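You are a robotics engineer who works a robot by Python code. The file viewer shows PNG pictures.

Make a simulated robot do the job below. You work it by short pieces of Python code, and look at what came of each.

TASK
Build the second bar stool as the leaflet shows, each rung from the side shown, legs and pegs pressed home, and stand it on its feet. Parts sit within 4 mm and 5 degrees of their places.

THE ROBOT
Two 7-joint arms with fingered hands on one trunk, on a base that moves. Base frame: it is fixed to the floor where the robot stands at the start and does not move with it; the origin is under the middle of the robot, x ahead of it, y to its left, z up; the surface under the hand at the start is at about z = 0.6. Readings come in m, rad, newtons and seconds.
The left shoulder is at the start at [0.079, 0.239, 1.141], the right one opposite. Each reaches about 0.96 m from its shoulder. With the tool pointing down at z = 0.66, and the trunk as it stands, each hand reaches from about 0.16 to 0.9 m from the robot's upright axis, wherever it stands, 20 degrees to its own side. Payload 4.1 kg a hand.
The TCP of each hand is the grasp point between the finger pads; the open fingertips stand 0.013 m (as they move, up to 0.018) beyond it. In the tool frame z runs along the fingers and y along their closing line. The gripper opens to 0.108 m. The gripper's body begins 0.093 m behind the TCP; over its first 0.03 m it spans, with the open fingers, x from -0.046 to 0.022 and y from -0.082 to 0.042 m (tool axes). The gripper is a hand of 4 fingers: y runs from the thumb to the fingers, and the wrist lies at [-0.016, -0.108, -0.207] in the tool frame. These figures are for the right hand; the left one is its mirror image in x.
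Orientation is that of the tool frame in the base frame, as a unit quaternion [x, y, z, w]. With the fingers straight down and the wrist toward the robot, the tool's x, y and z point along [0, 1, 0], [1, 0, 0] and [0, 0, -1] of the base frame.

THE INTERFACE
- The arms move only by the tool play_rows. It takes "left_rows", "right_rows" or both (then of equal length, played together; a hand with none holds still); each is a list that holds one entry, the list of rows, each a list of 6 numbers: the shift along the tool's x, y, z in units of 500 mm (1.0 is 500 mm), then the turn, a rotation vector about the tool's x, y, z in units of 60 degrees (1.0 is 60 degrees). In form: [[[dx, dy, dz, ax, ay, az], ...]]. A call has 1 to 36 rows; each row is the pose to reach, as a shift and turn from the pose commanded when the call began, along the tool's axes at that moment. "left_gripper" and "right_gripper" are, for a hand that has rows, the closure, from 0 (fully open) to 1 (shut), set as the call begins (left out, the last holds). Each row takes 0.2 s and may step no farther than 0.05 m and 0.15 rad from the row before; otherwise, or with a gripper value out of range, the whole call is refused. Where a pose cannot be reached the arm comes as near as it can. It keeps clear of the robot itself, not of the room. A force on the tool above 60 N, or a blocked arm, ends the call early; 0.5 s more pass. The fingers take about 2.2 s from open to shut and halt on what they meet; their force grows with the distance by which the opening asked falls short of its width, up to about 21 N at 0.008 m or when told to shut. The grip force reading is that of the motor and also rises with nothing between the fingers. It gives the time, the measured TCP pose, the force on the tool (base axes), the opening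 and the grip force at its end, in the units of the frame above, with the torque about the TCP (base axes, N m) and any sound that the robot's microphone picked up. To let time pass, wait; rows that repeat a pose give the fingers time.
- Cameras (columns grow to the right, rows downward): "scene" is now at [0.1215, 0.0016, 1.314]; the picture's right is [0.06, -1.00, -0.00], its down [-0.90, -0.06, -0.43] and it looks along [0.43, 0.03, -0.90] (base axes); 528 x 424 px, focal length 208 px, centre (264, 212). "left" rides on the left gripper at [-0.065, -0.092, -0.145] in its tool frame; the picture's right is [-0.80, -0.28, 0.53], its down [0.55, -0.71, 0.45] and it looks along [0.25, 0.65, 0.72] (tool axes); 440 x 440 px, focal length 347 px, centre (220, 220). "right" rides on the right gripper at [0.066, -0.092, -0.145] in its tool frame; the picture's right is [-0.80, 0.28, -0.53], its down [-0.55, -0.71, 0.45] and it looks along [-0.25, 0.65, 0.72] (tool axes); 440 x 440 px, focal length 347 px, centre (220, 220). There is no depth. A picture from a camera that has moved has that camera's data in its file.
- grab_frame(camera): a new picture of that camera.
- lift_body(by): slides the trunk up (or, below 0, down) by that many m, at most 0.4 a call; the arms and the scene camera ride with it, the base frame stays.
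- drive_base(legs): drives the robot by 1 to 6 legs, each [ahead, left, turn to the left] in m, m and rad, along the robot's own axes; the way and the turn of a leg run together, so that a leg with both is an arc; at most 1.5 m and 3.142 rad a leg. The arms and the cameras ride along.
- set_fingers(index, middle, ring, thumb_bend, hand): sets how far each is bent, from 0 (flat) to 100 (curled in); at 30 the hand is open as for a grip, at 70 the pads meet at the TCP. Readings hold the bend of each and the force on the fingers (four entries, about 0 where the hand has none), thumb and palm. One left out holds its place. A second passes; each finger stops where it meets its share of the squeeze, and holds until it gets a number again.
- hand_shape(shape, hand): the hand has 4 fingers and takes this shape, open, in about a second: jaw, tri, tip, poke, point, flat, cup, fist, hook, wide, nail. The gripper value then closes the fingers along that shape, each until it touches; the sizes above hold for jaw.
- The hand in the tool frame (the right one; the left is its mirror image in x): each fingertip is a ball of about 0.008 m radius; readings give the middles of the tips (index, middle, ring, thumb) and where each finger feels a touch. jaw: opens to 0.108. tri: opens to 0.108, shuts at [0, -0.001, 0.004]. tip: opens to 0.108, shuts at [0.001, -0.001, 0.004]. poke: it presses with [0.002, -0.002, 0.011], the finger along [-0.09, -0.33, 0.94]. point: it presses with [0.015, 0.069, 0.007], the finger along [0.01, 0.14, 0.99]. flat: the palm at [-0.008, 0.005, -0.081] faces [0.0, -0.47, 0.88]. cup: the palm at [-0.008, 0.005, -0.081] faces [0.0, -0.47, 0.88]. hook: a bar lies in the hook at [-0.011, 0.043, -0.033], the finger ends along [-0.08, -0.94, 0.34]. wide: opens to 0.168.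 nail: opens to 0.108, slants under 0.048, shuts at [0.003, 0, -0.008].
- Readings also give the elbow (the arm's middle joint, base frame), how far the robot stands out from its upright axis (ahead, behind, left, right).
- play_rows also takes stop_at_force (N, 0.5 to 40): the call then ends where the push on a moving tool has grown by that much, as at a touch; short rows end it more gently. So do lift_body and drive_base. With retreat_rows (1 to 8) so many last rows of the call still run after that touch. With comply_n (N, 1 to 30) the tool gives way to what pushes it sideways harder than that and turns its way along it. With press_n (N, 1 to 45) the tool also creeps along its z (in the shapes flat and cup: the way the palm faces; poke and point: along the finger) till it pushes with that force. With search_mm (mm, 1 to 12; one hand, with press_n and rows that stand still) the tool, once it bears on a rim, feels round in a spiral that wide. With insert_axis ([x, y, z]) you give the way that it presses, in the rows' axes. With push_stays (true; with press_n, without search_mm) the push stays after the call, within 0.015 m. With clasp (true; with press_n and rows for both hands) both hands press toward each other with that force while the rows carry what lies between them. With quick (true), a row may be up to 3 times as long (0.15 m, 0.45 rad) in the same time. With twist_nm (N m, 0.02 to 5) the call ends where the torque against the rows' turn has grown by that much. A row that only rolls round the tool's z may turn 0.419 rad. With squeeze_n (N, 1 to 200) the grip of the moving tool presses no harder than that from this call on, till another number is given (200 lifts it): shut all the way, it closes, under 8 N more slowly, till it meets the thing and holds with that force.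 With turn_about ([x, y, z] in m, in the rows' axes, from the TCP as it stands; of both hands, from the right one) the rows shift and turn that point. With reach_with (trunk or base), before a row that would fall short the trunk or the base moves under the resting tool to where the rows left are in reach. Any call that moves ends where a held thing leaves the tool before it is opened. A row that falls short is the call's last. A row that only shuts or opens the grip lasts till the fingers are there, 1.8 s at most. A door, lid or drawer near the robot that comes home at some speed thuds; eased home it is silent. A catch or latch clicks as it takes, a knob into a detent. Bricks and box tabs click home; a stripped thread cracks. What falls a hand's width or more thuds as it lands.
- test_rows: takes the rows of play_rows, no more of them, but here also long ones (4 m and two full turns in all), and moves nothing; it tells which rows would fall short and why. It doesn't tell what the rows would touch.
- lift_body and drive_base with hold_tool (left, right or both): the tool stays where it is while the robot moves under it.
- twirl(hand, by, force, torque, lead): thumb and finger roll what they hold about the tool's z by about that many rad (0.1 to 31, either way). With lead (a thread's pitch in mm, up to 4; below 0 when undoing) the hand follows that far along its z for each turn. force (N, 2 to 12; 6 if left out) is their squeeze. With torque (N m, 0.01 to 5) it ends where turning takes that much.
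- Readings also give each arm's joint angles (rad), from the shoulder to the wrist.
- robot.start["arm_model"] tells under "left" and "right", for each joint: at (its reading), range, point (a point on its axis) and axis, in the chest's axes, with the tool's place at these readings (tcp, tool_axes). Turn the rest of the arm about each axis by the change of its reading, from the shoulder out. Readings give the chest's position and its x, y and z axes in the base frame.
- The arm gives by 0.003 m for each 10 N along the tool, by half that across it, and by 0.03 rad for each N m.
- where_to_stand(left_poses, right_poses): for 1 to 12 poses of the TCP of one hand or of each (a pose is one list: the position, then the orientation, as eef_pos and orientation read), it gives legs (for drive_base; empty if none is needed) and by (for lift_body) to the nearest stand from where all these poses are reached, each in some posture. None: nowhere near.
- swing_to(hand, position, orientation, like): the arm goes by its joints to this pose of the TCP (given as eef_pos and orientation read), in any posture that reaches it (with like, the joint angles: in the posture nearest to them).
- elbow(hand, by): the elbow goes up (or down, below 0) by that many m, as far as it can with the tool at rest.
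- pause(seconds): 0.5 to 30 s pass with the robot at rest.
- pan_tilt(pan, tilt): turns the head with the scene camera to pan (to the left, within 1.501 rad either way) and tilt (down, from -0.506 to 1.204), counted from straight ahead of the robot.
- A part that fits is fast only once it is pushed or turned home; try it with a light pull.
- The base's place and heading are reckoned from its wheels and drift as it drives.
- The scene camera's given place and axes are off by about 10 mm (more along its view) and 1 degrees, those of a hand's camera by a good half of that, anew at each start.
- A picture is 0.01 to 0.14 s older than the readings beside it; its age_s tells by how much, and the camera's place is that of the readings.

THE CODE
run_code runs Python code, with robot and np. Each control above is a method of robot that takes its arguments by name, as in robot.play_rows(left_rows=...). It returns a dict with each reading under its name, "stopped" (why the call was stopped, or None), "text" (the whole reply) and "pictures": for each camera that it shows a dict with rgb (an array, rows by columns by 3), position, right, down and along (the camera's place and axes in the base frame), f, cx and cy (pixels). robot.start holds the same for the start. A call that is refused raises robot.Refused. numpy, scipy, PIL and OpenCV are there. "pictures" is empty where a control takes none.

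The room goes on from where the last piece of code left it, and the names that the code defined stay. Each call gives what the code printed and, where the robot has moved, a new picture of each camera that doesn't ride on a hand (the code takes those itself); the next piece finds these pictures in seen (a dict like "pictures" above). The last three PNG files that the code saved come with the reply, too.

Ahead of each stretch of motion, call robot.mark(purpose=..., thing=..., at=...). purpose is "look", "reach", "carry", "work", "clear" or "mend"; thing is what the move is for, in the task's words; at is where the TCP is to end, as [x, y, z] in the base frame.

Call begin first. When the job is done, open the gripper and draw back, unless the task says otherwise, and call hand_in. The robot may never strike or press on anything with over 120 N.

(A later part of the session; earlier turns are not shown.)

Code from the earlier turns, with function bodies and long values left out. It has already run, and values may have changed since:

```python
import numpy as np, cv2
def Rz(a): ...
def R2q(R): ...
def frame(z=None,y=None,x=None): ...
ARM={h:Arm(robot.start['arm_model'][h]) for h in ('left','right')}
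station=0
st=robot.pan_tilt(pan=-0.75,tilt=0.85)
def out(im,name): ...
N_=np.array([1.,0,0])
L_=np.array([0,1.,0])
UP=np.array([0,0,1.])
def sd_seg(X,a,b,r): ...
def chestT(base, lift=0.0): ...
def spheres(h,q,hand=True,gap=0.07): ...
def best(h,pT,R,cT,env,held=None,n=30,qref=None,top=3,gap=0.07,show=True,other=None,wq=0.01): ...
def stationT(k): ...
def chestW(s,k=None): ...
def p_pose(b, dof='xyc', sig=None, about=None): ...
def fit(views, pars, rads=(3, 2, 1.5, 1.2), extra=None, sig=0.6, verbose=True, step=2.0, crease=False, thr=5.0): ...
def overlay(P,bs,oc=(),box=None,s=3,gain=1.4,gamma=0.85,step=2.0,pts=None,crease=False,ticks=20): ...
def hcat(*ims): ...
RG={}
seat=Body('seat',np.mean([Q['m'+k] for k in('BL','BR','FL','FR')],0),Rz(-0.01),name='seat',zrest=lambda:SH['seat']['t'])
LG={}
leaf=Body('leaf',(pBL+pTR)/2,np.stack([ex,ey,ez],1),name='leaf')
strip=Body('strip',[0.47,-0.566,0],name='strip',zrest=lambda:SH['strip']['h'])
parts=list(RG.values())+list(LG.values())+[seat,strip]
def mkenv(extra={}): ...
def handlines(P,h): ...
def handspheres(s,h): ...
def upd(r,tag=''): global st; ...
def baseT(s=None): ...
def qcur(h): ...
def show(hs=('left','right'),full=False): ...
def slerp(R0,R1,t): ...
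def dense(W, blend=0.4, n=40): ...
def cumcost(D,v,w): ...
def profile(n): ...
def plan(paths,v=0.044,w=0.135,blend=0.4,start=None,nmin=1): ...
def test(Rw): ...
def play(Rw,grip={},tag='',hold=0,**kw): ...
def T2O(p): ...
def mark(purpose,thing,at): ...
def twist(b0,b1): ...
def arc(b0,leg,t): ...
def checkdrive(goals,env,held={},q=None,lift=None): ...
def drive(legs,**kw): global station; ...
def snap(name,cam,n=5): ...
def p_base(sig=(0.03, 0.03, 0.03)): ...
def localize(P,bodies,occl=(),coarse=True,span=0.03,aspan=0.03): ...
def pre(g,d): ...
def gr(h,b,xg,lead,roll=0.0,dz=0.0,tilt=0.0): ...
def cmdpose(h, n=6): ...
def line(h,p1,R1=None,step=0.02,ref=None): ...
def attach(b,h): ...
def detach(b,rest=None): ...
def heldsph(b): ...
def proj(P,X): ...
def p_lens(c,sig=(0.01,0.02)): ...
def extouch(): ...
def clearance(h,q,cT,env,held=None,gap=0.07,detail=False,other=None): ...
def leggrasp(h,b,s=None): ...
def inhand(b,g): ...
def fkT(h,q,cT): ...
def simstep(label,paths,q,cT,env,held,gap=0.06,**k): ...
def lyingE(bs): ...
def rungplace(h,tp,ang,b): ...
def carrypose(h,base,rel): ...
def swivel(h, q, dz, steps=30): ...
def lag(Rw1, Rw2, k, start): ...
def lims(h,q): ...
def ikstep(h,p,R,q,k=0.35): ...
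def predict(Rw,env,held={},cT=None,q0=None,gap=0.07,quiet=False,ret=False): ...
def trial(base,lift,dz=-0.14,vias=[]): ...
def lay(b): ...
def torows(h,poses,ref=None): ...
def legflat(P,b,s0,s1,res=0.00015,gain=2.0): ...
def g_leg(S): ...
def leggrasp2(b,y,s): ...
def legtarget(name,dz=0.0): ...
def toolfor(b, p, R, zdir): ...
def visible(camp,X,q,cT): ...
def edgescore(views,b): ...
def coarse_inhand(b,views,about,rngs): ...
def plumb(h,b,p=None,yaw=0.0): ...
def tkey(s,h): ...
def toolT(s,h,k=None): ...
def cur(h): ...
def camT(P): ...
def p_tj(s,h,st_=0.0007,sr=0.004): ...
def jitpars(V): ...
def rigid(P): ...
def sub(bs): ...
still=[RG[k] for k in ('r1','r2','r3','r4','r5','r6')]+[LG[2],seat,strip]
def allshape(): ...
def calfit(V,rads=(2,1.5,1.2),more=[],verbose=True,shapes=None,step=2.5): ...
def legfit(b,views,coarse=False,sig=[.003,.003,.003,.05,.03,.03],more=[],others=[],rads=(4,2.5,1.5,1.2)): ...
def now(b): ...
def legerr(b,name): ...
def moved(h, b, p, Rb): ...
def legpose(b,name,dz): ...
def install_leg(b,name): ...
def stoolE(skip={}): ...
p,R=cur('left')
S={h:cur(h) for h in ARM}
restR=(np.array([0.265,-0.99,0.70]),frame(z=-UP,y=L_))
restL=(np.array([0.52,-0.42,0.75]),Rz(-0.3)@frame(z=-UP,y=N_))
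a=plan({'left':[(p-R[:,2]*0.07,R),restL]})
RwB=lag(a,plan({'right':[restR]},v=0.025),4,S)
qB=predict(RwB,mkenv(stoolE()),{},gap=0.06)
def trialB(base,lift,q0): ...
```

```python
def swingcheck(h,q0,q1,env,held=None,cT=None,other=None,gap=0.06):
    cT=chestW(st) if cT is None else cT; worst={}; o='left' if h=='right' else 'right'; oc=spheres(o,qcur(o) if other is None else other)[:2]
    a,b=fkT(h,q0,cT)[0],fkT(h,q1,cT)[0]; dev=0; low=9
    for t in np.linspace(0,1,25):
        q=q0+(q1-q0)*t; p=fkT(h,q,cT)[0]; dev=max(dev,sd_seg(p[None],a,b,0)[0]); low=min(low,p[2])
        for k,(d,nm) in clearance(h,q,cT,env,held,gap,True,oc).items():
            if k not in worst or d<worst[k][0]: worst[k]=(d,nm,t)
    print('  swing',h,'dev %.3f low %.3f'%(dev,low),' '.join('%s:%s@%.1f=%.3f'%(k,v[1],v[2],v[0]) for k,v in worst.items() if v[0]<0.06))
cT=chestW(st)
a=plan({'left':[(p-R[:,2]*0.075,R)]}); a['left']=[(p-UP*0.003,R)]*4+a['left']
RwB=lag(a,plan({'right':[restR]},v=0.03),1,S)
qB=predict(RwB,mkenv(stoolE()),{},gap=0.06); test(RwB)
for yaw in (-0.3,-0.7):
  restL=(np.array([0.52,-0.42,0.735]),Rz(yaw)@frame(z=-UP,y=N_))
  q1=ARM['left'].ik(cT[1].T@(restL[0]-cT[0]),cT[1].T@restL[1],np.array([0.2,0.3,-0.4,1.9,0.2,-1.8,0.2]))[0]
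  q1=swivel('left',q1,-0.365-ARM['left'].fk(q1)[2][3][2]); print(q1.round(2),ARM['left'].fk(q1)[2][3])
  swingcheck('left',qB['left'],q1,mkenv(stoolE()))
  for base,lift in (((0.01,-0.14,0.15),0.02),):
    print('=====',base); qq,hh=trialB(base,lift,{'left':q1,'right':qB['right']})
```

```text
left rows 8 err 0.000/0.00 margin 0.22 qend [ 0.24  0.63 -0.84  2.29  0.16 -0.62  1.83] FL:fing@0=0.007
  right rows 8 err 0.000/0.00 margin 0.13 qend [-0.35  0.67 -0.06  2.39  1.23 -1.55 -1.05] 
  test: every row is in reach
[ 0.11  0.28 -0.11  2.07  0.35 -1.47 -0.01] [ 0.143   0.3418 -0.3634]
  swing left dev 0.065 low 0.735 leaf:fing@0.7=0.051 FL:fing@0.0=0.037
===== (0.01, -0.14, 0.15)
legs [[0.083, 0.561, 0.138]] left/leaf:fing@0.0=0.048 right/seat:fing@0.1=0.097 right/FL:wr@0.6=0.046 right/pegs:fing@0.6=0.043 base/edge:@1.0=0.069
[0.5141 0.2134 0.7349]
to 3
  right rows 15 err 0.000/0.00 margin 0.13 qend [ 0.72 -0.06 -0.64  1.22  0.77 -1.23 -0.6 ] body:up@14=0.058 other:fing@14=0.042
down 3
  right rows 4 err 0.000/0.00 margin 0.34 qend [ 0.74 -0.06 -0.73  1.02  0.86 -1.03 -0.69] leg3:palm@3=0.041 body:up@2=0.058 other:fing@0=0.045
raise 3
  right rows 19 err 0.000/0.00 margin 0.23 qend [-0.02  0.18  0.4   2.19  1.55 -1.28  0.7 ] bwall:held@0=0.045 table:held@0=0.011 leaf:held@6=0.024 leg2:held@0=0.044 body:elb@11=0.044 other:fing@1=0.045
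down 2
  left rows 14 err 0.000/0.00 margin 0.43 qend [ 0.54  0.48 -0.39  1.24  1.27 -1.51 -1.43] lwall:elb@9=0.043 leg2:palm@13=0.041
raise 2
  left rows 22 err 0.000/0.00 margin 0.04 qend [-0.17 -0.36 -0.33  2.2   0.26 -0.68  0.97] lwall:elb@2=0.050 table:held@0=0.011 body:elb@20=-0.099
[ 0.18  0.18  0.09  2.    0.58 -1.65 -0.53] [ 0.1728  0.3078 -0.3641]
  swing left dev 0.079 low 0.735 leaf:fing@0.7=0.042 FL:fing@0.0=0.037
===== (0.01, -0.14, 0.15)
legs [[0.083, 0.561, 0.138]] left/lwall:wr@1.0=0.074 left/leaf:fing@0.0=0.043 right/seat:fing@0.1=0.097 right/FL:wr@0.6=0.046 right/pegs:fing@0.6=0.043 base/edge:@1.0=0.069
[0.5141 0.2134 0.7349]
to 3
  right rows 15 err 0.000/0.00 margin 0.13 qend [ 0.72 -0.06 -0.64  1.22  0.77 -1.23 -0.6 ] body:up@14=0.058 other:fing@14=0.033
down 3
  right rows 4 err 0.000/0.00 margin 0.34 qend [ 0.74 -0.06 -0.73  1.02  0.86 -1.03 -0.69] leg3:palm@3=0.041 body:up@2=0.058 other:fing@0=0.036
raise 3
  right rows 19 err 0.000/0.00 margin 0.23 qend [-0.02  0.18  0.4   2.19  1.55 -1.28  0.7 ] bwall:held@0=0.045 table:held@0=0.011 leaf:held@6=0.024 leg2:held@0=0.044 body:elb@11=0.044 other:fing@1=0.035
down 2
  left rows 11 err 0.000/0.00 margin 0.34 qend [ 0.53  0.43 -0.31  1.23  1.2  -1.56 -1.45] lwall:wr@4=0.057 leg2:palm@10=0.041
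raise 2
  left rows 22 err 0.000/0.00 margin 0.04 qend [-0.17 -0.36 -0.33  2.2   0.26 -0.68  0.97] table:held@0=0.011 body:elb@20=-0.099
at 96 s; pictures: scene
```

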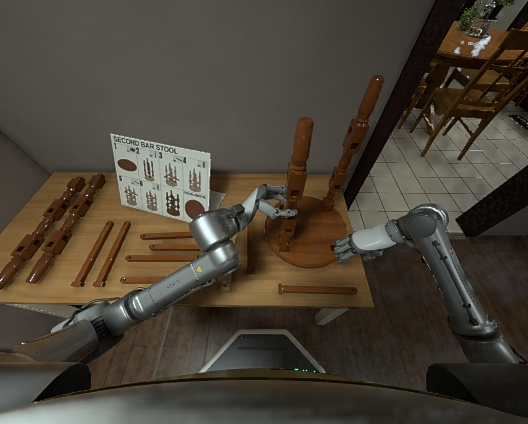

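```python
def swing(h,pose,like=None,tag='swing'):
    t,Q=stationT(station); kw={} if like is None else dict(like=[float(x) for x in like])
    return upd(robot.swing_to(hand=h,position=[float(x) for x in Q.T@(pose[0]-t)],orientation=[float(x) for x in R2q(Q.T@pose[1])],**kw),tag)
mark('clear','leg in the seat',restL[0])
play(RwB,{'left':0.45}); show()
swing('left',restL,q1); show(['left']); print(ARM['left'].fk(qcur('left'))[2][3])
legs=checkdrive([(0.01,-0.15,0.15)],mkenv(stoolE()))
S17=snap('S17','scene'); out(overlay(S17,[LG[1],LG[4],seat],[leaf],(220,30,420,290),3.5),'a.png')
```

```text
t=98.3 stopped=None base [-0.028 -0.705  0.012] chest z 1.159 | left joints allow a turn about the tool's z of: [6.283, -1.745] | right joints allow a turn about the tool's z of: [0.698, -2.793]
  left p [ 0.4634 -0.7105  0.9084] F [ 0.3  0.6 -0.3] M [-0.01 -0.    0.06] gap 0.0583 grip 0.0 ff [0.0, 0.0, 0.0, 0.0, 0.0, 0.0] q [ 0.24  0.64 -0.84  2.3   0.16 -0.61  1.84]
  right p [ 0.2642 -0.9893  0.7012] F [-1.1  0.5  0.3] M [ 0.01 -0.03 -0.01] gap 0.0616 grip 0.1 ff [0.1, 0.0, 0.1, 0.1, 0.0, 0.0] q [-0.35  0.58 -0.01  2.4   1.2  -1.65 -1.07]
t=101.2 stopped=None base [-0.028 -0.705  0.012] chest z 1.159
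  left p [ 0.5196 -0.4181  0.7362] F [ 0.2  0.4 -0.2] M [-0.02 -0.    0.03] gap 0.0583 grip 0.2 ff [0.0, 0.1, 0.1, 0.1, 0.0, 0.0] q [ 0.17  0.22  0.07  2.01  0.61 -1.62 -0.5 ]
[ 0.1684  0.3216 -0.3625]
legs [[0.082, 0.551, 0.138]] left/lwall:wr@1.0=0.081 left/leaf:fing@0.0=0.045 right/FL:wr@0.6=0.048 right/pegs:fing@0.6=0.044 base/edge:@1.0=0.069
at 101 s; pictures: scene, a.png
```

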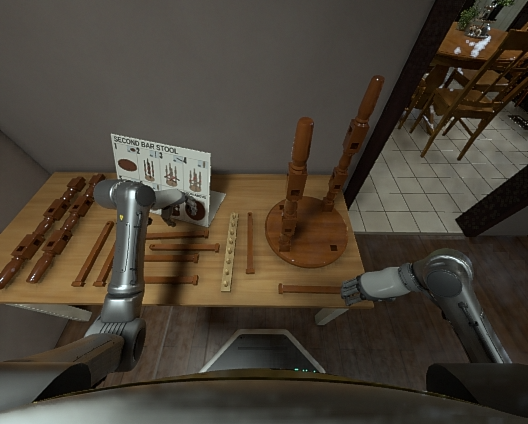

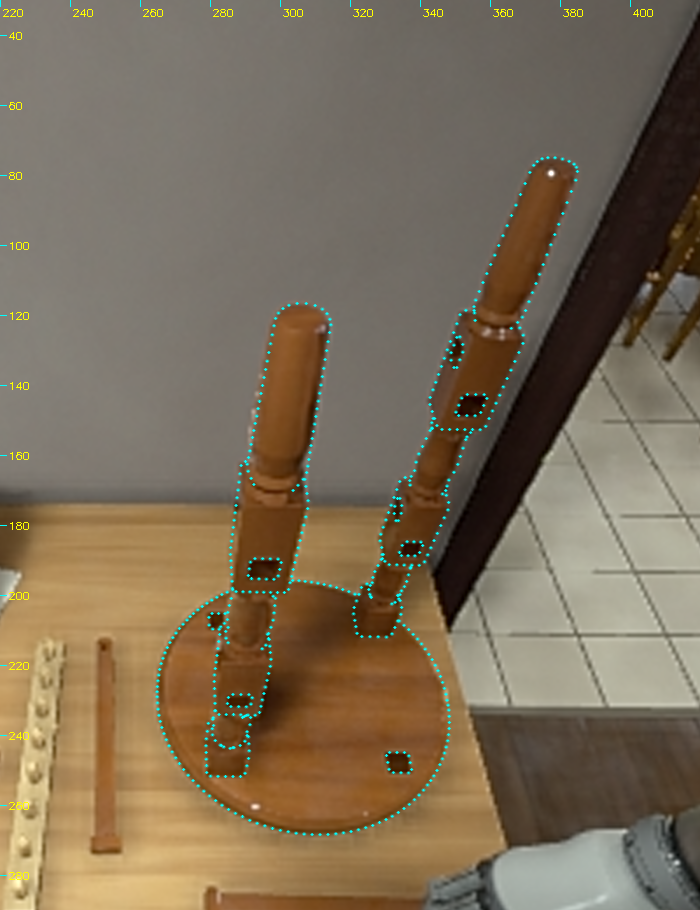

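```python
mark('reach','the two middle legs',leggrasp2(LG[3],L_,0.232)[0])
drive(legs); show()
S18=snap('S18','scene'); L18=snap('L18','left')
ref=still[:6]+[strip,LG[2],seat,LG[1],LG[4]]
localize(S18,ref,[leaf,LG[3]])
fit([(S18,[LG[3],RG['r7'],RG['r8']],[leaf])],[p_pose(LG[3],'xyc',about=[0,0,0.25]),p_pose(RG['r7'],'xyc',about=[0.12,0,0]),p_pose(RG['r8'],'xyc',about=[0.12,0,0])],rads=(2,1.5,1.2))
out(overlay(S18,parts,[leaf],(100,60,528,340),3.3),'a.png')
g3=leggrasp2(LG[3],L_,0.232); g2=leggrasp2(LG[2],-L_,0.232); EL=mkenv(lyingE([LG[2],LG[3]]))
Rw=plan({'right':[(np.array([0.45,-0.08,0.73]),g3[1]),pre(g3,0.055)]}); predict(Rw,EL,{},gap=0.055); test(Rw)
```

```text
t=104.2 stopped=None base [ 0.009 -0.152  0.151] chest z 1.160
  left p [0.511  0.2111 0.7348] F [-0.1  0.  -0.4] M [-0.04 -0.    0.01] gap 0.0583 grip 0.2 ff [0.0, 0.0, 0.0, 0.1, 0.1, 0.1] q [ 0.17  0.22  0.07  2.01  0.61 -1.62 -0.49]
  right p [ 0.3356 -0.3872  0.7014] F [ 0.3 -0.7  0. ] M [-0.02  0.05  0.  ] gap 0.0616 grip 0.0 ff [0.0, 0.0, 0.0, 0.0, 0.0, 0.1] q [-0.35  0.58 -0.01  2.4   1.2  -1.65 -1.07]
coarse [17.3974  0.003   0.003   0.    ]
S18 n=662 med=0.15
   base [ 0.9  0.5 -0.3] +- [0.2 0.3 0.4]
base now [ 0.0134 -0.1487  0.1504]
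S18 n=355 med=0.15
   leg3:xyc [0.8 0.2 6.5] +- [0.5 0.2 1.7]
   r7:xyc [-0.1  7.4 -0.7] +- [0.7 0.3 4.1]
   r8:xyc [ 0.3 -0.7  3.8] +- [0.7 0.3 3.6]
  right rows 15 err 0.000/0.00 margin 0.11 qend [ 0.73 -0.05 -0.66  1.18  0.8  -1.18 -0.62] body:up@14=0.059 other:fing@14=0.042
  test: every row is in reach
at 104 s; pictures: scene, a.png
```

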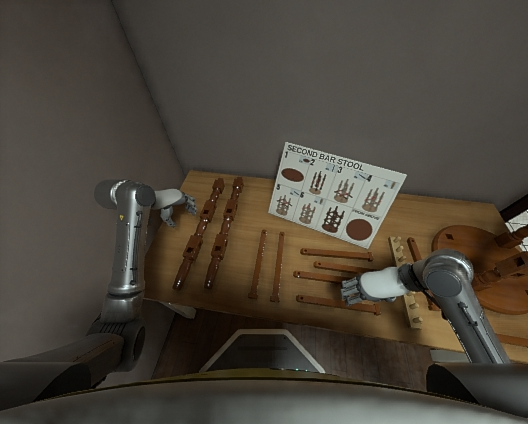

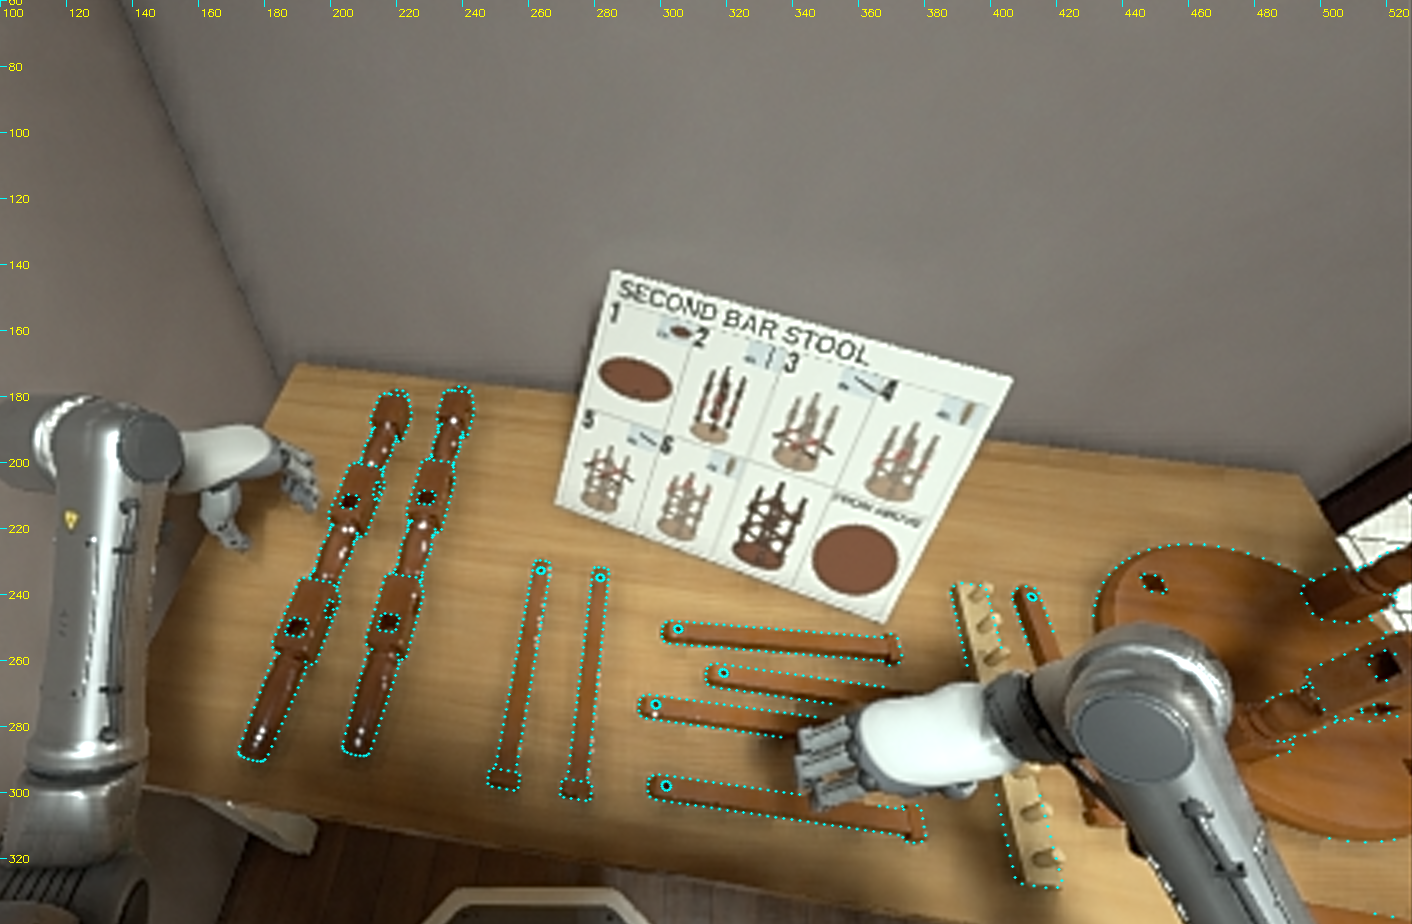

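```python
Rw=plan({'right':[(np.array([0.47,-0.06,0.73]),g3[1]),pre(g3,0.07),pre(g3,0.004)]},blend=0.45); predict(Rw,EL,{},gap=0.06)
if test(Rw):
    play(Rw,{'right':0.45}); show(['right'])
    R19=snap('R19','right')
    fit([(R19,[LG[3]],[LG[2]])],[p_pose(LG[3],'xyc',sig=[.002,.002,.005],about=[0,0,0.25])],rads=(3,2,1.5))
    g3=leggrasp2(LG[3],L_,0.232); print(g3[0]-cur('right')[0])
    out(overlay(R19,[LG[3],LG[2]],[],None,1.8),'a.png')
```

```text
right rows 16 err 0.000/0.00 margin 0.12 qend [ 0.73 -0.07 -0.71  1.02  0.84 -1.05 -0.7 ] leg3:palm@15=0.045 body:up@14=0.057 other:fing@13=0.044
  test: every row is in reach
t=107.9 stopped=None base [ 0.013 -0.149  0.15 ] chest z 1.160 | right joints allow a turn about the tool's z of: [1.047, -0.524]
  right p [0.5911 0.0948 0.6252] F [-0.9  0.4 -0.2] M [-0.05 -0.03  0.  ] gap 0.0596 grip 0.1 ff [0.0, 0.1, 0.0, 0.1, 0.1, 0.0] q [ 0.81  0.04 -0.96  1.09  1.01 -0.92 -0.56]
R19 n=447 med=0.35
   leg3:xyc [-0.4 -0.3  0.5] +- [0.  0.  0.3]
[ 0.0026 -0.0001 -0.003 ]
at 108 s; pictures: scene, a.png
```

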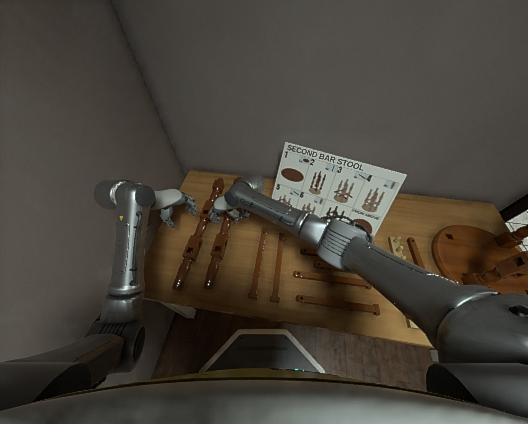

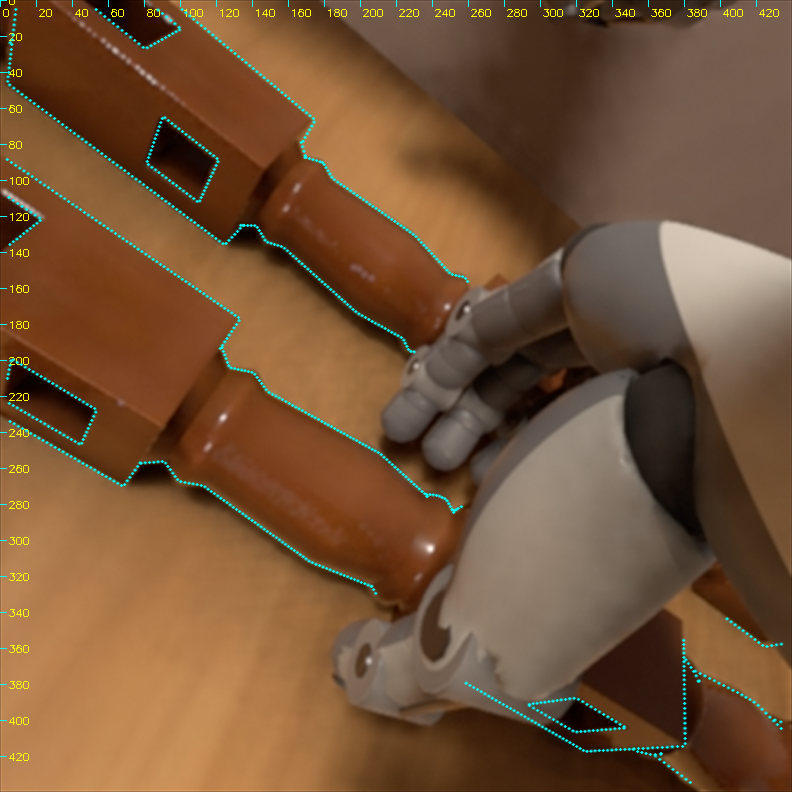

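```python
play({'right':line('right',g3[0]-UP*0.001,g3[1],0.002)},{'right':1.0},hold=5); show(['right'],True)
attach(LG[3],'right'); H={'right':heldsph(LG[3])}
base=baseT(); S={h:cur(h) for h in ARM}; pr,Rr=S['right']
cr=carrypose('right',base,(0.49,-0.22,0.93)); E=mkenv(lyingE([LG[2]])); E['table']=(E['table'][0],('fing',))
a=plan({'right':[(pr+[-0.01,0,0.07],Rr),(np.array([0.49,0.04,0.76]),slerp(Rr,cr[1],0.15)),(np.array([0.43,-0.04,0.87]),slerp(Rr,cr[1],0.6)),cr]},v=0.04,w=0.12); a['right']=[S['right']]*2+a['right']
Rw=lag(a,plan({'left':[pre(g2,0.07),pre(g2,0.004)]},blend=0.45),17,S)
q,W=predict(Rw,E,H,gap=0.06,ret=True); test(Rw)
print([ (chestW(st)[0]+chestW(st)[1]@ARM['left'].fk(x)[2][3]).round(2).tolist() for x in W['left']['Q'][16::3]])
```

```text
t=110.7 stopped=None base [ 0.013 -0.149  0.15 ] chest z 1.160 | left_mean force: [0.09, 0.07, 0.03] | right_mean force: [0.1, 0.13, 0.0] | right_touch: [[0.008, 0.016, 0.0018], [-0.0093, 0.0165, 0.0022], [-0.0277, 0.017, -0.0005], [-0.0013, -0.0212, 0.0025]] | right joints allow a turn about the tool's z of: [1.047, -0.349]
  right p [0.5942 0.094  0.6218] F [ 0.4 -1.1 -0.2] M [-0.04  0.01  0.04] gap 0.0309 grip 21.3 ff [10.1, 5.7, 3.4, 0.0, 19.2, 0.1] q [ 0.81  0.04 -0.96  1.06  1.02 -0.91 -0.58]
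     tips [[0.0081, 0.021, 0.0045], [-0.0099, 0.0213, 0.0043], [-0.0279, 0.0232, -0.0004], [-0.0021, -0.0257, 0.0032]] bend [61.0, 60.0, 59.0, 56.0]
  right rows 28 err 0.000/0.00 margin 0.20 qend [-0.13  0.51  0.2   2.19  1.75 -0.91  0.65] bwall:held@0=0.043 table:held@1=-0.006 leaf:held@9=0.031 leg2:held@0=0.040 other:fing@4=0.033
  left rows 28 err 0.000/0.00 margin 0.37 qend [ 0.53  0.45 -0.33  1.26  1.22 -1.55 -1.43] lwall:elb@24=0.055 leg2:palm@27=0.045 other:fing@4=0.033
  test: every row is in reach
[[0.12, 0.23, 0.8], [0.15, 0.26, 0.82], [0.2, 0.28, 0.85], [0.25, 0.29, 0.88]]
at 111 s; pictures: scene
```

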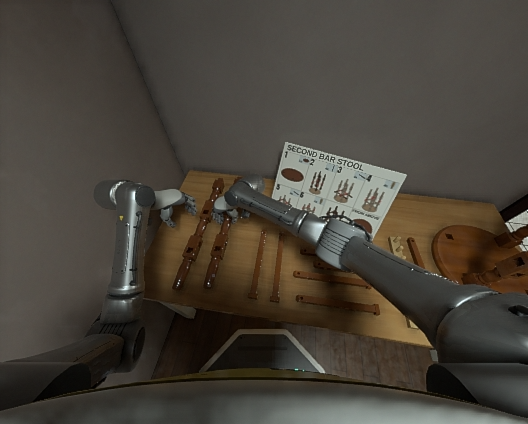

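```python
predict(a,E,H,gap=0.04)
if test(a):
    mark('carry','third leg',cr[0])
    play(a,hold=1); show(['right'],True)
    R20=snap('R20','right'); S20=snap('S20','scene')
    legfit(LG[3],[R20,S20],True,others=still[:6]); H={'right':heldsph(LG[3])}
    out(hcat(overlay(S20,[LG[3],LG[2]],[leaf],(100,20,460,320),2.7),overlay(R20,[LG[3]],[],None,1.6)),'a.png')
    cT=chestW(st); pg=pre(g2,0.055)
    for s_,c_,w_,m_,q_ in best('left',*pg,cT,mkenv(lyingE([LG[2]])),n=40,qref=qcur('left'),top=4): pass
```

```text
right rows 23 err 0.000/0.00 margin 0.20 qend [-0.13  0.51  0.2   2.19  1.75 -0.91  0.65] bwall:held@0=0.043 table:held@1=-0.006 leaf:held@9=0.031 leg2:held@0=0.040 other:fing@4=0.042
  test: every row is in reach
t=116.8 stopped=None base [ 0.013 -0.149  0.15 ] chest z 1.159 | right_touch: [[0.0086, 0.0159, 0.0031], [-0.0088, 0.0158, 0.0022], [-0.0282, 0.0167, 0.0002], [-0.002, -0.021, 0.0017]] | right joints allow a turn about the tool's z of: [3.142, -3.316]
  right p [ 0.5319 -0.2927  0.9324] F [-0.1 -0.  -3.3] M [-0.01 -0.    0.  ] gap 0.0293 grip 21.0 ff [9.7, 5.6, 3.6, 0.0, 18.8, 0.0] q [-0.14  0.58  0.14  2.21  1.76 -0.81  0.66]
     tips [[0.0088, 0.0206, 0.0042], [-0.0086, 0.0215, 0.0039], [-0.0279, 0.0232, -0.0004], [-0.0021, -0.0257, 0.0032]] bend [61.0, 60.0, 59.0, 55.0]
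coarse [  0.   0.   0. 170.  15.   0.] 4.36
R20 n=375 med=0.36 | S20 n=661 med=0.16
   leg3:xyzabc [-0.2 -1.7 -0.8 61.7  5.8 -1. ] +- [0.1 0.1 0.1 2.5 1.3 0.9]
leg3 in hand: centre [ 0.0183 -0.0029  0.0017] axis [ 0.9997  0.0049 -0.0223] | world shoulder [ 0.5262 -0.2874  0.7009] axis [ 0.011  -0.0153  0.9998] x [ 0.3687 -0.9294 -0.0182]
   clr 0.067 lwall:wr margin 0.29 [ 0.52  0.4  -0.18  1.39  1.14 -1.72 -1.36] elbow [0.25 0.26 0.87]
   clr 0.051 lwall:elb margin 0.41 [ 0.54  0.52 -0.35  1.4   1.29 -1.59 -1.31] elbow [0.25 0.3  0.89]
   clr 0.067 lwall:wr margin 0.17 [ 0.52  0.27 -0.01  1.37  0.97 -1.84 -1.44] elbow [0.26 0.22 0.86]
   clr 0.027 lwall:elb margin 0.53 [ 0.57  0.61 -0.49  1.41  1.41 -1.48 -1.28] elbow [0.25 0.32 0.91]
at 117 s; pictures: scene, a.png
```

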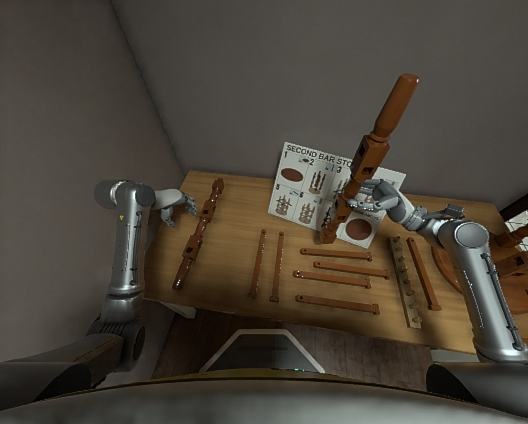

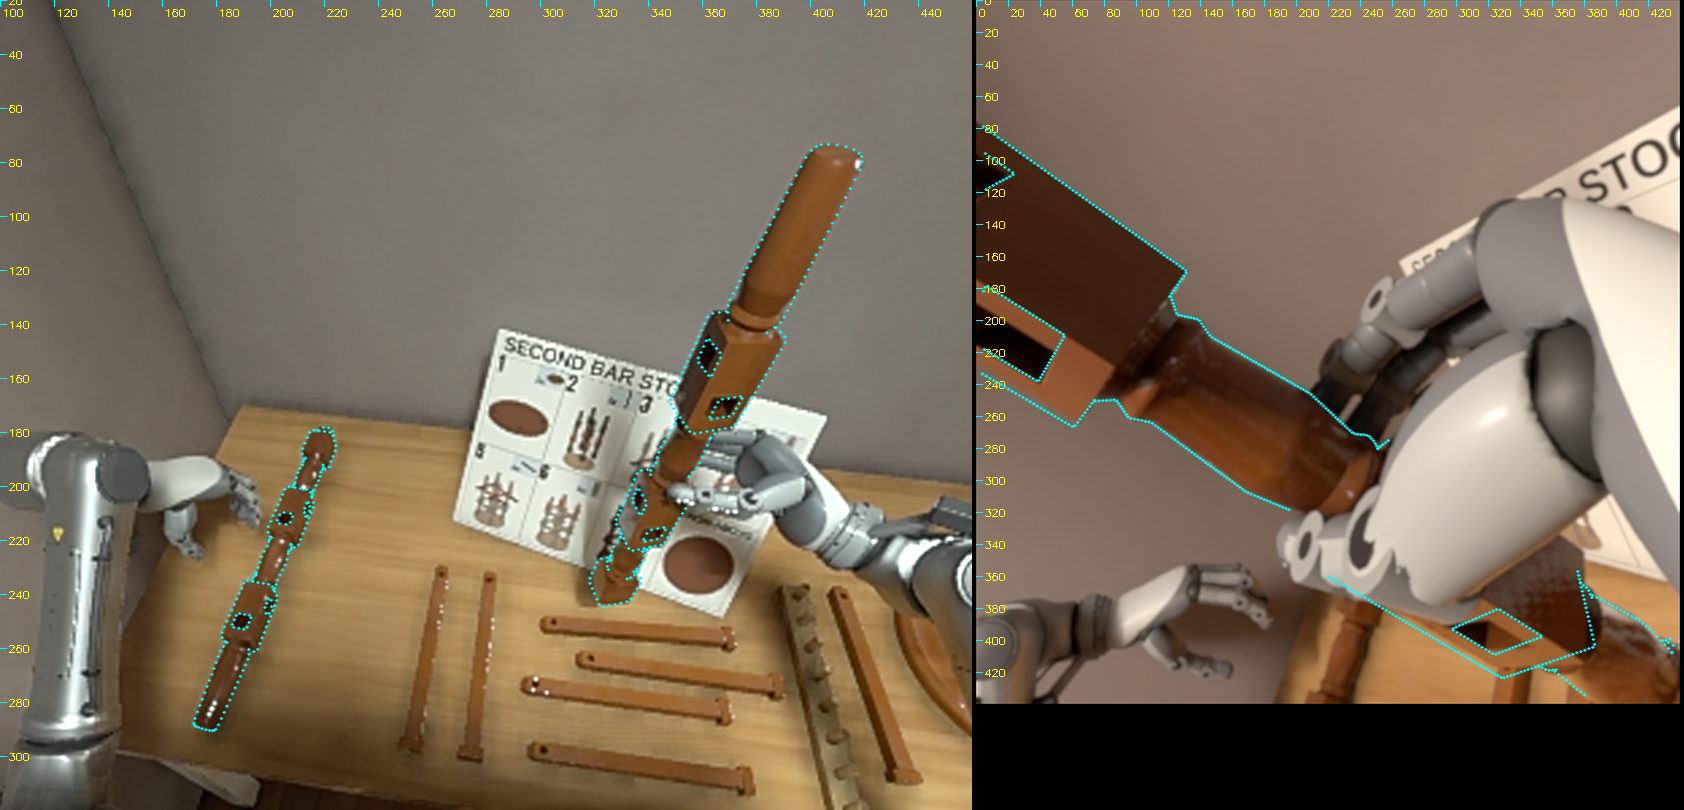

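```python
q1=ARM['left'].ik(cT[1].T@(pg[0]-cT[0]),cT[1].T@pg[1],np.array([0.52,0.34,-0.1,1.38,1.06,-1.78,-1.4]))[0]
swingcheck('left',qcur('left'),q1,mkenv(lyingE([LG[2]])))
mark('reach','last leg',g2[0])
swing('left',pg,q1); show(['left'])
L21=snap('L21','left'); fit([(L21,[LG[2]],[])],[p_pose(LG[2],'xyc',sig=[.002,.002,.005],about=[0,0,0.25])],rads=(3,2,1.5))
g2=leggrasp2(LG[2],-L_,0.232); g2=(g2[0]-UP*0.002,g2[1])
Rw=plan({'left':[g2]},v=0.02); predict(Rw,mkenv(),{},gap=0.06)
if test(Rw):
    play(Rw); show(['left']); print(g2[0]-cur('left')[0])
    play({'left':line('left',*g2,step=0.002)},{'left':1.0},hold=5); show(['left'],True)
    attach(LG[2],'left'); H['left']=heldsph(LG[2])
    print(st['left_elbow'],chestW(st)[0]+chestW(st)[1]@ARM['left'].fk(qcur('left'))[2][3])
```

```text
swing left dev 0.005 low 0.677 
t=118.3 stopped=None base [ 0.013 -0.144  0.149] chest z 1.160 | right_touch: [[0.0091, 0.0161, 0.0025], [-0.0097, 0.0164, 0.0035], [-0.0276, 0.0166, 0.0003], [-0.002, -0.0206, 0.0007]]
  left p [0.5718 0.1857 0.6775] F [-0.5  0.2 -0.9] M [-0.02 -0.04 -0.01] gap 0.0583 grip 0.1 ff [0.0, 0.0, 0.1, 0.0, 0.0, 0.1] q [ 0.51  0.36 -0.12  1.39  1.08 -1.77 -1.39]
L21 n=425 med=0.31
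   leg2:xyc [-1.3 -0.7 -1.8] +- [0.1 0.  0.3]
  left rows 5 err 0.000/0.00 margin 0.27 qend [ 0.52  0.39 -0.24  1.23  1.13 -1.6  -1.47] 
  test: every row is in reach
t=119.8 stopped=None base [ 0.013 -0.144  0.149] chest z 1.161 | right_touch: [[0.0093, 0.0156, 0.0037], [-0.01, 0.0159, 0.0032], [-0.0278, 0.0177, 0.0], [-0.0021, -0.0205, 0.0008]] | left joints allow a turn about the tool's z of: [2.094, -1.571]
  left p [0.5725 0.1856 0.6212] F [ 0.   0.8 -0.2] M [ 0.   -0.02  0.02] gap 0.0583 grip 0.0 ff [0.0, 0.0, 0.0, 0.0, 0.0, 0.0] q [ 0.51  0.34 -0.16  1.24  1.05 -1.66 -1.5 ]
[-0.0008 -0.0005 -0.001 ]
t=121.5 stopped=None base [ 0.013 -0.144  0.149] chest z 1.161 | left_mean force: [-0.21, 0.11, 0.08] | left_touch: [[-0.0089, 0.0148, 0.0033], [0.0096, 0.0154, 0.002], [0.0278, 0.0171, 0.0005], [0.0017, -0.0205, 0.0017]] | right_mean force: [0.12, -0.12, -3.38] | right_touch: [[0.0086, 0.0166, 0.0036], [-0.0097, 0.0158, 0.0032], [-0.0282, 0.017, -0.0003], [-0.0016, -0.0204, 0.001]] | left joints allow a turn about the tool's z of: [2.094, -1.571]
  left p [0.5722 0.1848 0.62  ] F [0.  0.5 1.3] M [-0.04  0.03  0.  ] gap 0.0301 grip 20.5 ff [5.6, 2.6, 1.3, 0.0, 10.0, 0.0] q [ 0.51  0.34 -0.16  1.23  1.05 -1.65 -1.5 ]
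     tips [[-0.0092, 0.0195, 0.0039], [0.0097, 0.0212, 0.0037], [0.0281, 0.023, 0.0016], [0.0023, -0.0261, 0.003]] bend [61.0, 60.0, 59.0, 57.0]
[0.1271, 0.3201, 0.8591] [0.2512 0.2384 0.8597]
at 121 s; pictures: scene
```

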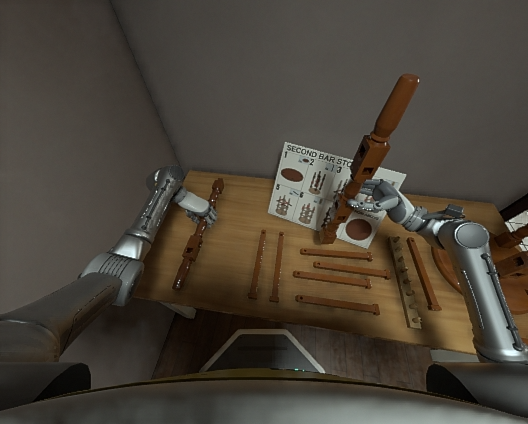

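```python
KAV=[0.35,0.45]
def lims(h,q):
    A=ARM[h]; return np.maximum(0,KAV[1]-(q-A.lim[:,0]))-np.maximum(0,KAV[1]-(A.lim[:,1]-q))
def ikstep(h,p,R,q):
    q,e,a=ARM[h].ik(p,R,q,iters=30,margin=0.0)
    g=lims(h,q); g[3]=0
    if np.abs(g).max()>0 and e<1e-3:
        n=np.linalg.svd(ARM[h].jac(q)[2])[2][-1]; q,e,a=ARM[h].ik(p,R,q+n*np.clip((n@g)*KAV[0]*2,-0.15,0.15),iters=30,margin=0.0)
    return q,e,a
base=baseT(); S={h:cur(h) for h in ARM}; pl,Rl=S['left']; E=mkenv(); E['table']=(E['table'][0],('fing',))
cl=carrypose('left',base,(0.53,0.04,0.93))
a=plan({'left':[(pl+[0,-0.01,0.055],Rl),(np.array([0.55,0.07,0.76]),slerp(Rl,cl[1],0.2)),(np.array([0.53,0.0,0.87]),slerp(Rl,cl[1],0.62)),cl]},v=0.04,w=0.12); a['left']=[S['left']]*2+a['left']
for KAV in ([0.35,0.45],[0.8,0.7]):
    q,W=predict(a,E,H,gap=0.04,ret=True)
    print([ (chestW(st)[0]+chestW(st)[1]@ARM['left'].fk(x)[2][3]).round(2).tolist() for x in W['left']['Q'][::4]])
KAV=[0.35,0.45]; test(a)
```

```text
left rows 24 err 0.000/0.00 margin 0.28 qend [ 0.02 -0.03 -0.05  2.23  1.07 -1.06  0.79] table:held@1=-0.006 body:elb@23=0.015
[[0.25, 0.24, 0.86], [0.25, 0.26, 0.87], [0.23, 0.25, 0.86], [0.2, 0.23, 0.83], [0.16, 0.19, 0.8], [0.11, 0.12, 0.78]]
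  left rows 24 err 0.000/0.00 margin 0.29 qend [ 0.06  0.39 -0.36  2.23  1.01 -0.59  1.09] lwall:elb@12=0.012 table:held@1=-0.006
[[0.25, 0.25, 0.87], [0.25, 0.33, 0.92], [0.24, 0.34, 0.92], [0.21, 0.34, 0.9], [0.16, 0.33, 0.87], [0.11, 0.31, 0.84]]
  test: every row is in reach
at 121 s; pictures: scene
```

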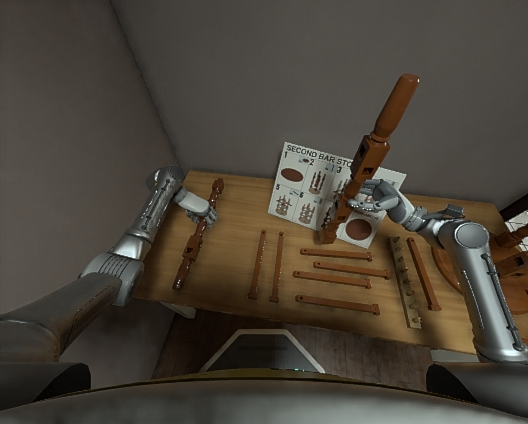

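```python
cl=carrypose('left',base,(0.49,0.06,0.925))
a=plan({'left':[(pl+[0,-0.01,0.055],Rl),(np.array([0.55,0.07,0.76]),slerp(Rl,cl[1],0.2)),(np.array([0.52,0.0,0.87]),slerp(Rl,cl[1],0.62)),cl]},v=0.04,w=0.12); a['left']=[S['left']]*2+a['left']
q=predict(a,E,H,gap=0.04); checkdrive([(-0.14,-0.42,0),(-0.135,-0.83,0)],mkenv(stoolE()),H,q)
if test(a):
    mark('carry','last leg',cl[0])
    play(a,hold=1); show(['left'],True)
    L22=snap('L22','left'); S22=snap('S22','scene')
    legfit(LG[2],[L22,S22],True,others=still[:6]); H['left']=heldsph(LG[2])
    out(hcat(overlay(S22,[LG[3],LG[2]],[leaf],(100,20,460,320),2.7),overlay(L22,[LG[2]],[],None,1.6)),'a.png')
    legs=checkdrive([(-0.14,-0.42,0),(-0.135,-0.83,0)],mkenv(stoolE()),H)
```

```text
left rows 24 err 0.000/0.00 margin 0.19 qend [-0.09 -0.02 -0.02  2.32  1.13 -1.1   0.77] table:held@1=-0.006 body:elb@23=0.016
legs [[-0.173, -0.264, -0.149], [0.005, -0.41, 0.0]] left/FL:fing@1.0=0.018 left/pegs:held@0.5=0.024 right/leaf:held@0.0=0.098 right/FL:fing@0.3=0.020 right/pegs:held@0.8=0.033 base/edge:@0.0=0.066
  test: every row is in reach
t=127.0 stopped=None base [ 0.013 -0.144  0.149] chest z 1.161 | left_touch: [[-0.0082, 0.0152, 0.0027], [0.01, 0.0152, 0.0017], [0.0274, 0.0174, 0.0007], [0.0019, -0.0201, 0.0019]] | right_touch: [[0.0088, 0.0145, 0.0016], [-0.0091, 0.0149, 0.0021], [-0.0282, 0.017, -0.0008], [-0.0024, -0.0209, 0.0009]] | left joints allow a turn about the tool's z of: [3.665, -2.094]
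  left p [ 0.4868 -0.0103  0.9252] F [-0.9 -0.5 -2.5] M [ 0.01 -0.    0.  ] gap 0.0261 grip 20.5 ff [10.6, 5.7, 3.5, 0.0, 19.8, 0.1] q [-0.1   0.22 -0.17  2.33  1.14 -0.84  0.88]
     tips [[-0.0088, 0.0189, 0.0032], [0.01, 0.0196, 0.0034], [0.0273, 0.0231, 0.0004], [0.0023, -0.0253, 0.0036]] bend [62.0, 61.0, 59.0, 57.0]
coarse [   1.    0.    0.    0. -125.    0.] 3.21
L22 n=563 med=0.19 | S22 n=643 med=0.15
   leg2:xyzabc [  0.9   0.3  -4.   14.4  70.  -14.6] +- [0.  0.  0.1 1.8 0.7 0.5]
leg2 in hand: centre [-0.0169 -0.0019 -0.0032] axis [-0.9985  0.013  -0.0533] | world shoulder [ 0.4827 -0.0211  0.6921] axis [0.0029 0.0578 0.9983] x [-0.1404  0.9885 -0.0568]
legs [[-0.173, -0.264, -0.149], [0.005, -0.41, 0.0]] left/FL:fing@1.0=0.021 left/pegs:held@0.5=0.024 right/leaf:held@0.0=0.097 right/FL:fing@0.3=0.019 right/pegs:held@0.8=0.032 base/edge:@0.0=0.066
at 127 s; pictures: scene, a.png
```

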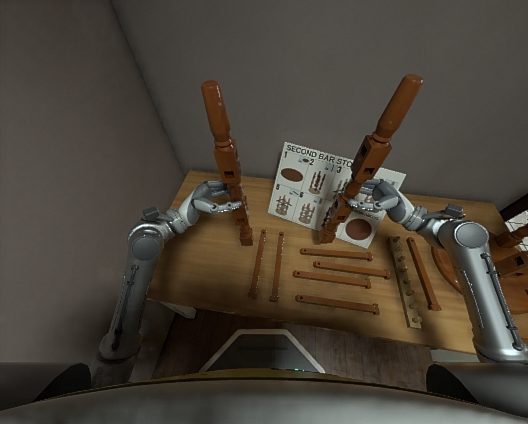

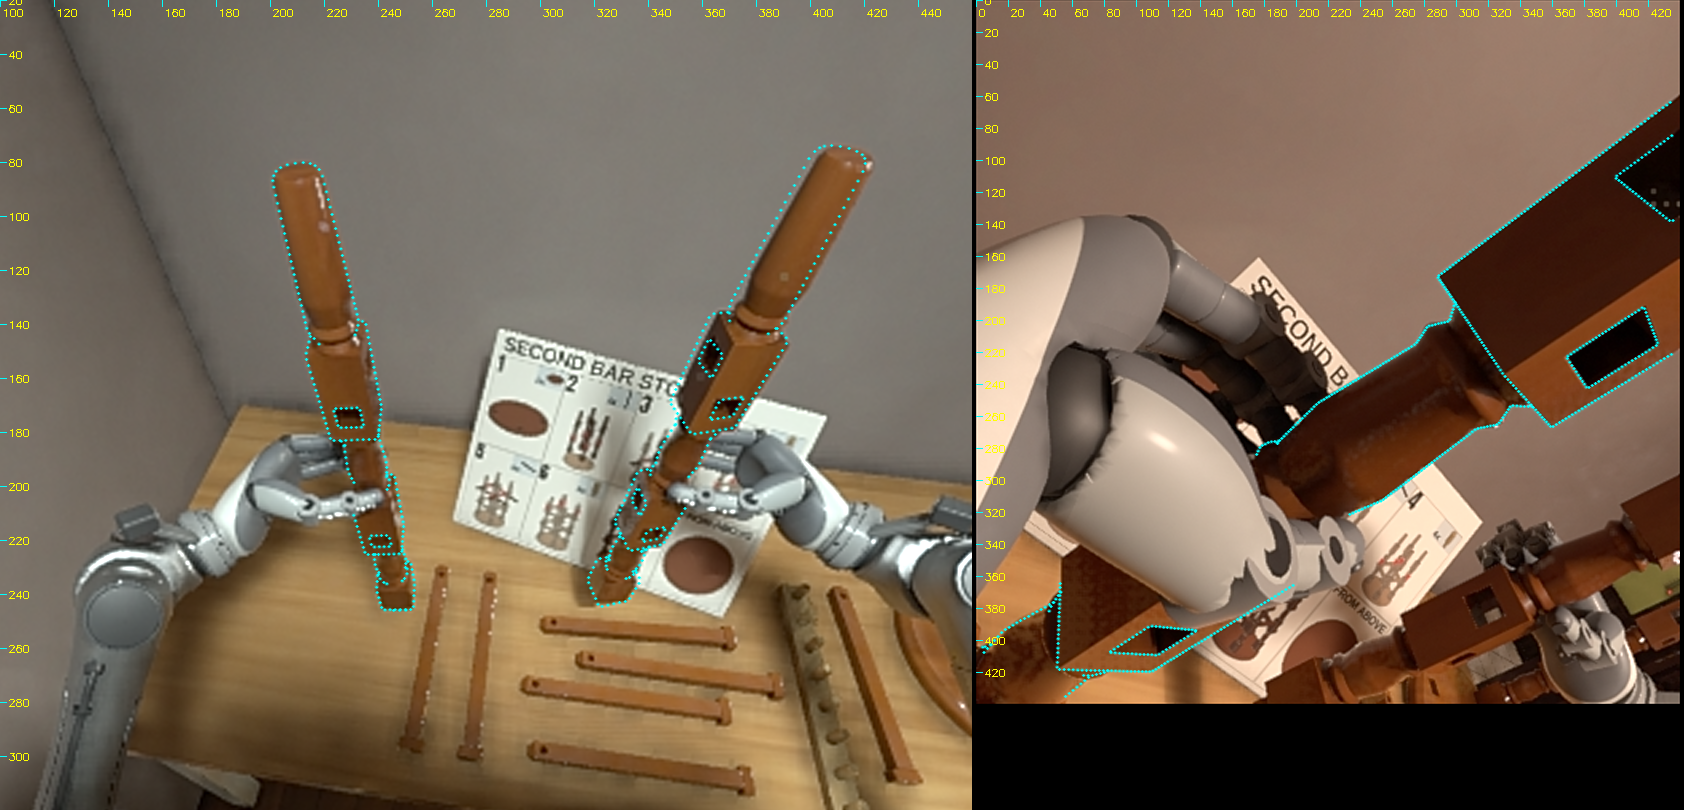

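```python
legs=checkdrive([(-0.19,-0.45,0),(-0.125,-0.83,0.12)],mkenv(stoolE()),H)
mark('carry','two legs to the seat',legtarget('FR',0.26)[0])
drive(legs); show()
S23=snap('S23','scene'); L23=snap('L23','left'); R23=snap('R23','right')
stool=[seat,LG[1],LG[4]]; ref=still[:6]+[strip,RG['r7'],RG['r8']]+stool
localize(S23,ref,[leaf,LG[2],LG[3]])
legfit(LG[3],[R23,S23],others=ref); legfit(LG[2],[L23,S23],others=ref)
H={'left':heldsph(LG[2]),'right':heldsph(LG[3])}
out(overlay(S23,parts,[leaf],(60,40,460,320),3.5),'a.png')
```

```text
legs [[-0.225, -0.29, -0.149], [0.042, -0.383, 0.12]] left/FL:fing@1.0=0.051 left/pegs:held@0.5=0.024 right/leaf:held@0.0=0.097 right/FL:fing@0.4=0.040 right/pegs:held@0.7=0.032 base/edge:@0.0=0.066
t=132.1 stopped=None base [-0.124 -0.843  0.126] chest z 1.160 | left_touch: [[-0.0086, 0.0137, 0.0031], [0.0102, 0.0151, 0.0016], [0.0267, 0.0162, -0.0006], [0.0016, -0.0194, 0.0022]] | right_touch: [[0.0092, 0.0163, 0.0035], [-0.009, 0.0158, 0.003], [-0.028, 0.0165, 0.0], [-0.0022, -0.0209, 0.0006]]
  left p [ 0.3559 -0.7215  0.9247] F [-0.2  0.8 -2.6] M [-0.03  0.   -0.01] gap 0.0268 grip 21.0 ff [10.4, 5.4, 3.5, 0.0, 19.0, 0.0] q [-0.1   0.22 -0.17  2.33  1.14 -0.84  0.88]
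  right p [ 0.3933 -1.004   0.9315] F [ 0.1  0.3 -4.1] M [ 0.    0.   -0.01] gap 0.0302 grip 21.3 ff [9.5, 4.7, 3.4, 0.0, 17.4, 0.0] q [-0.14  0.58  0.14  2.21  1.76 -0.82  0.65]
coarse [17.2807 -0.003  -0.003   0.    ]
S23 n=847 med=0.20
   base [ 0.9 -0.7  1.7] +- [0.2 0.4 0.6]
base now [-0.1265 -0.8463  0.1281]
R23 n=384 med=0.40 | S23 n=1070 med=0.21
   leg3:xyzabc [-0.3 -1.2 -2.5 24.2  6.7 -2.4] +- [0.1 0.1 0.1 2.8 1.2 0.9]
leg3 in hand: centre [ 0.018  -0.0041 -0.0007] axis [ 0.9996  0.0031 -0.029 ] | world shoulder [ 0.3863 -1.001   0.7003] axis [ 0.0093 -0.025   0.9996] x [ 0.3693 -0.9289 -0.0267]
L23 n=553 med=0.26 | S23 n=1063 med=0.20
   leg2:xyzabc [ -0.4  -0.4  -0.2 -15.   13.6   6.8] +- [0.  0.  0.1 2.3 0.7 0.5]
leg2 in hand: centre [-0.0173 -0.0023 -0.0034] axis [-0.9992  0.0056 -0.0399] | world shoulder [ 0.3511 -0.732   0.692 ] axis [-0.0044  0.0444  0.999 ] x [-0.1316  0.9903 -0.0446]
at 132 s; pictures: scene, a.png
```

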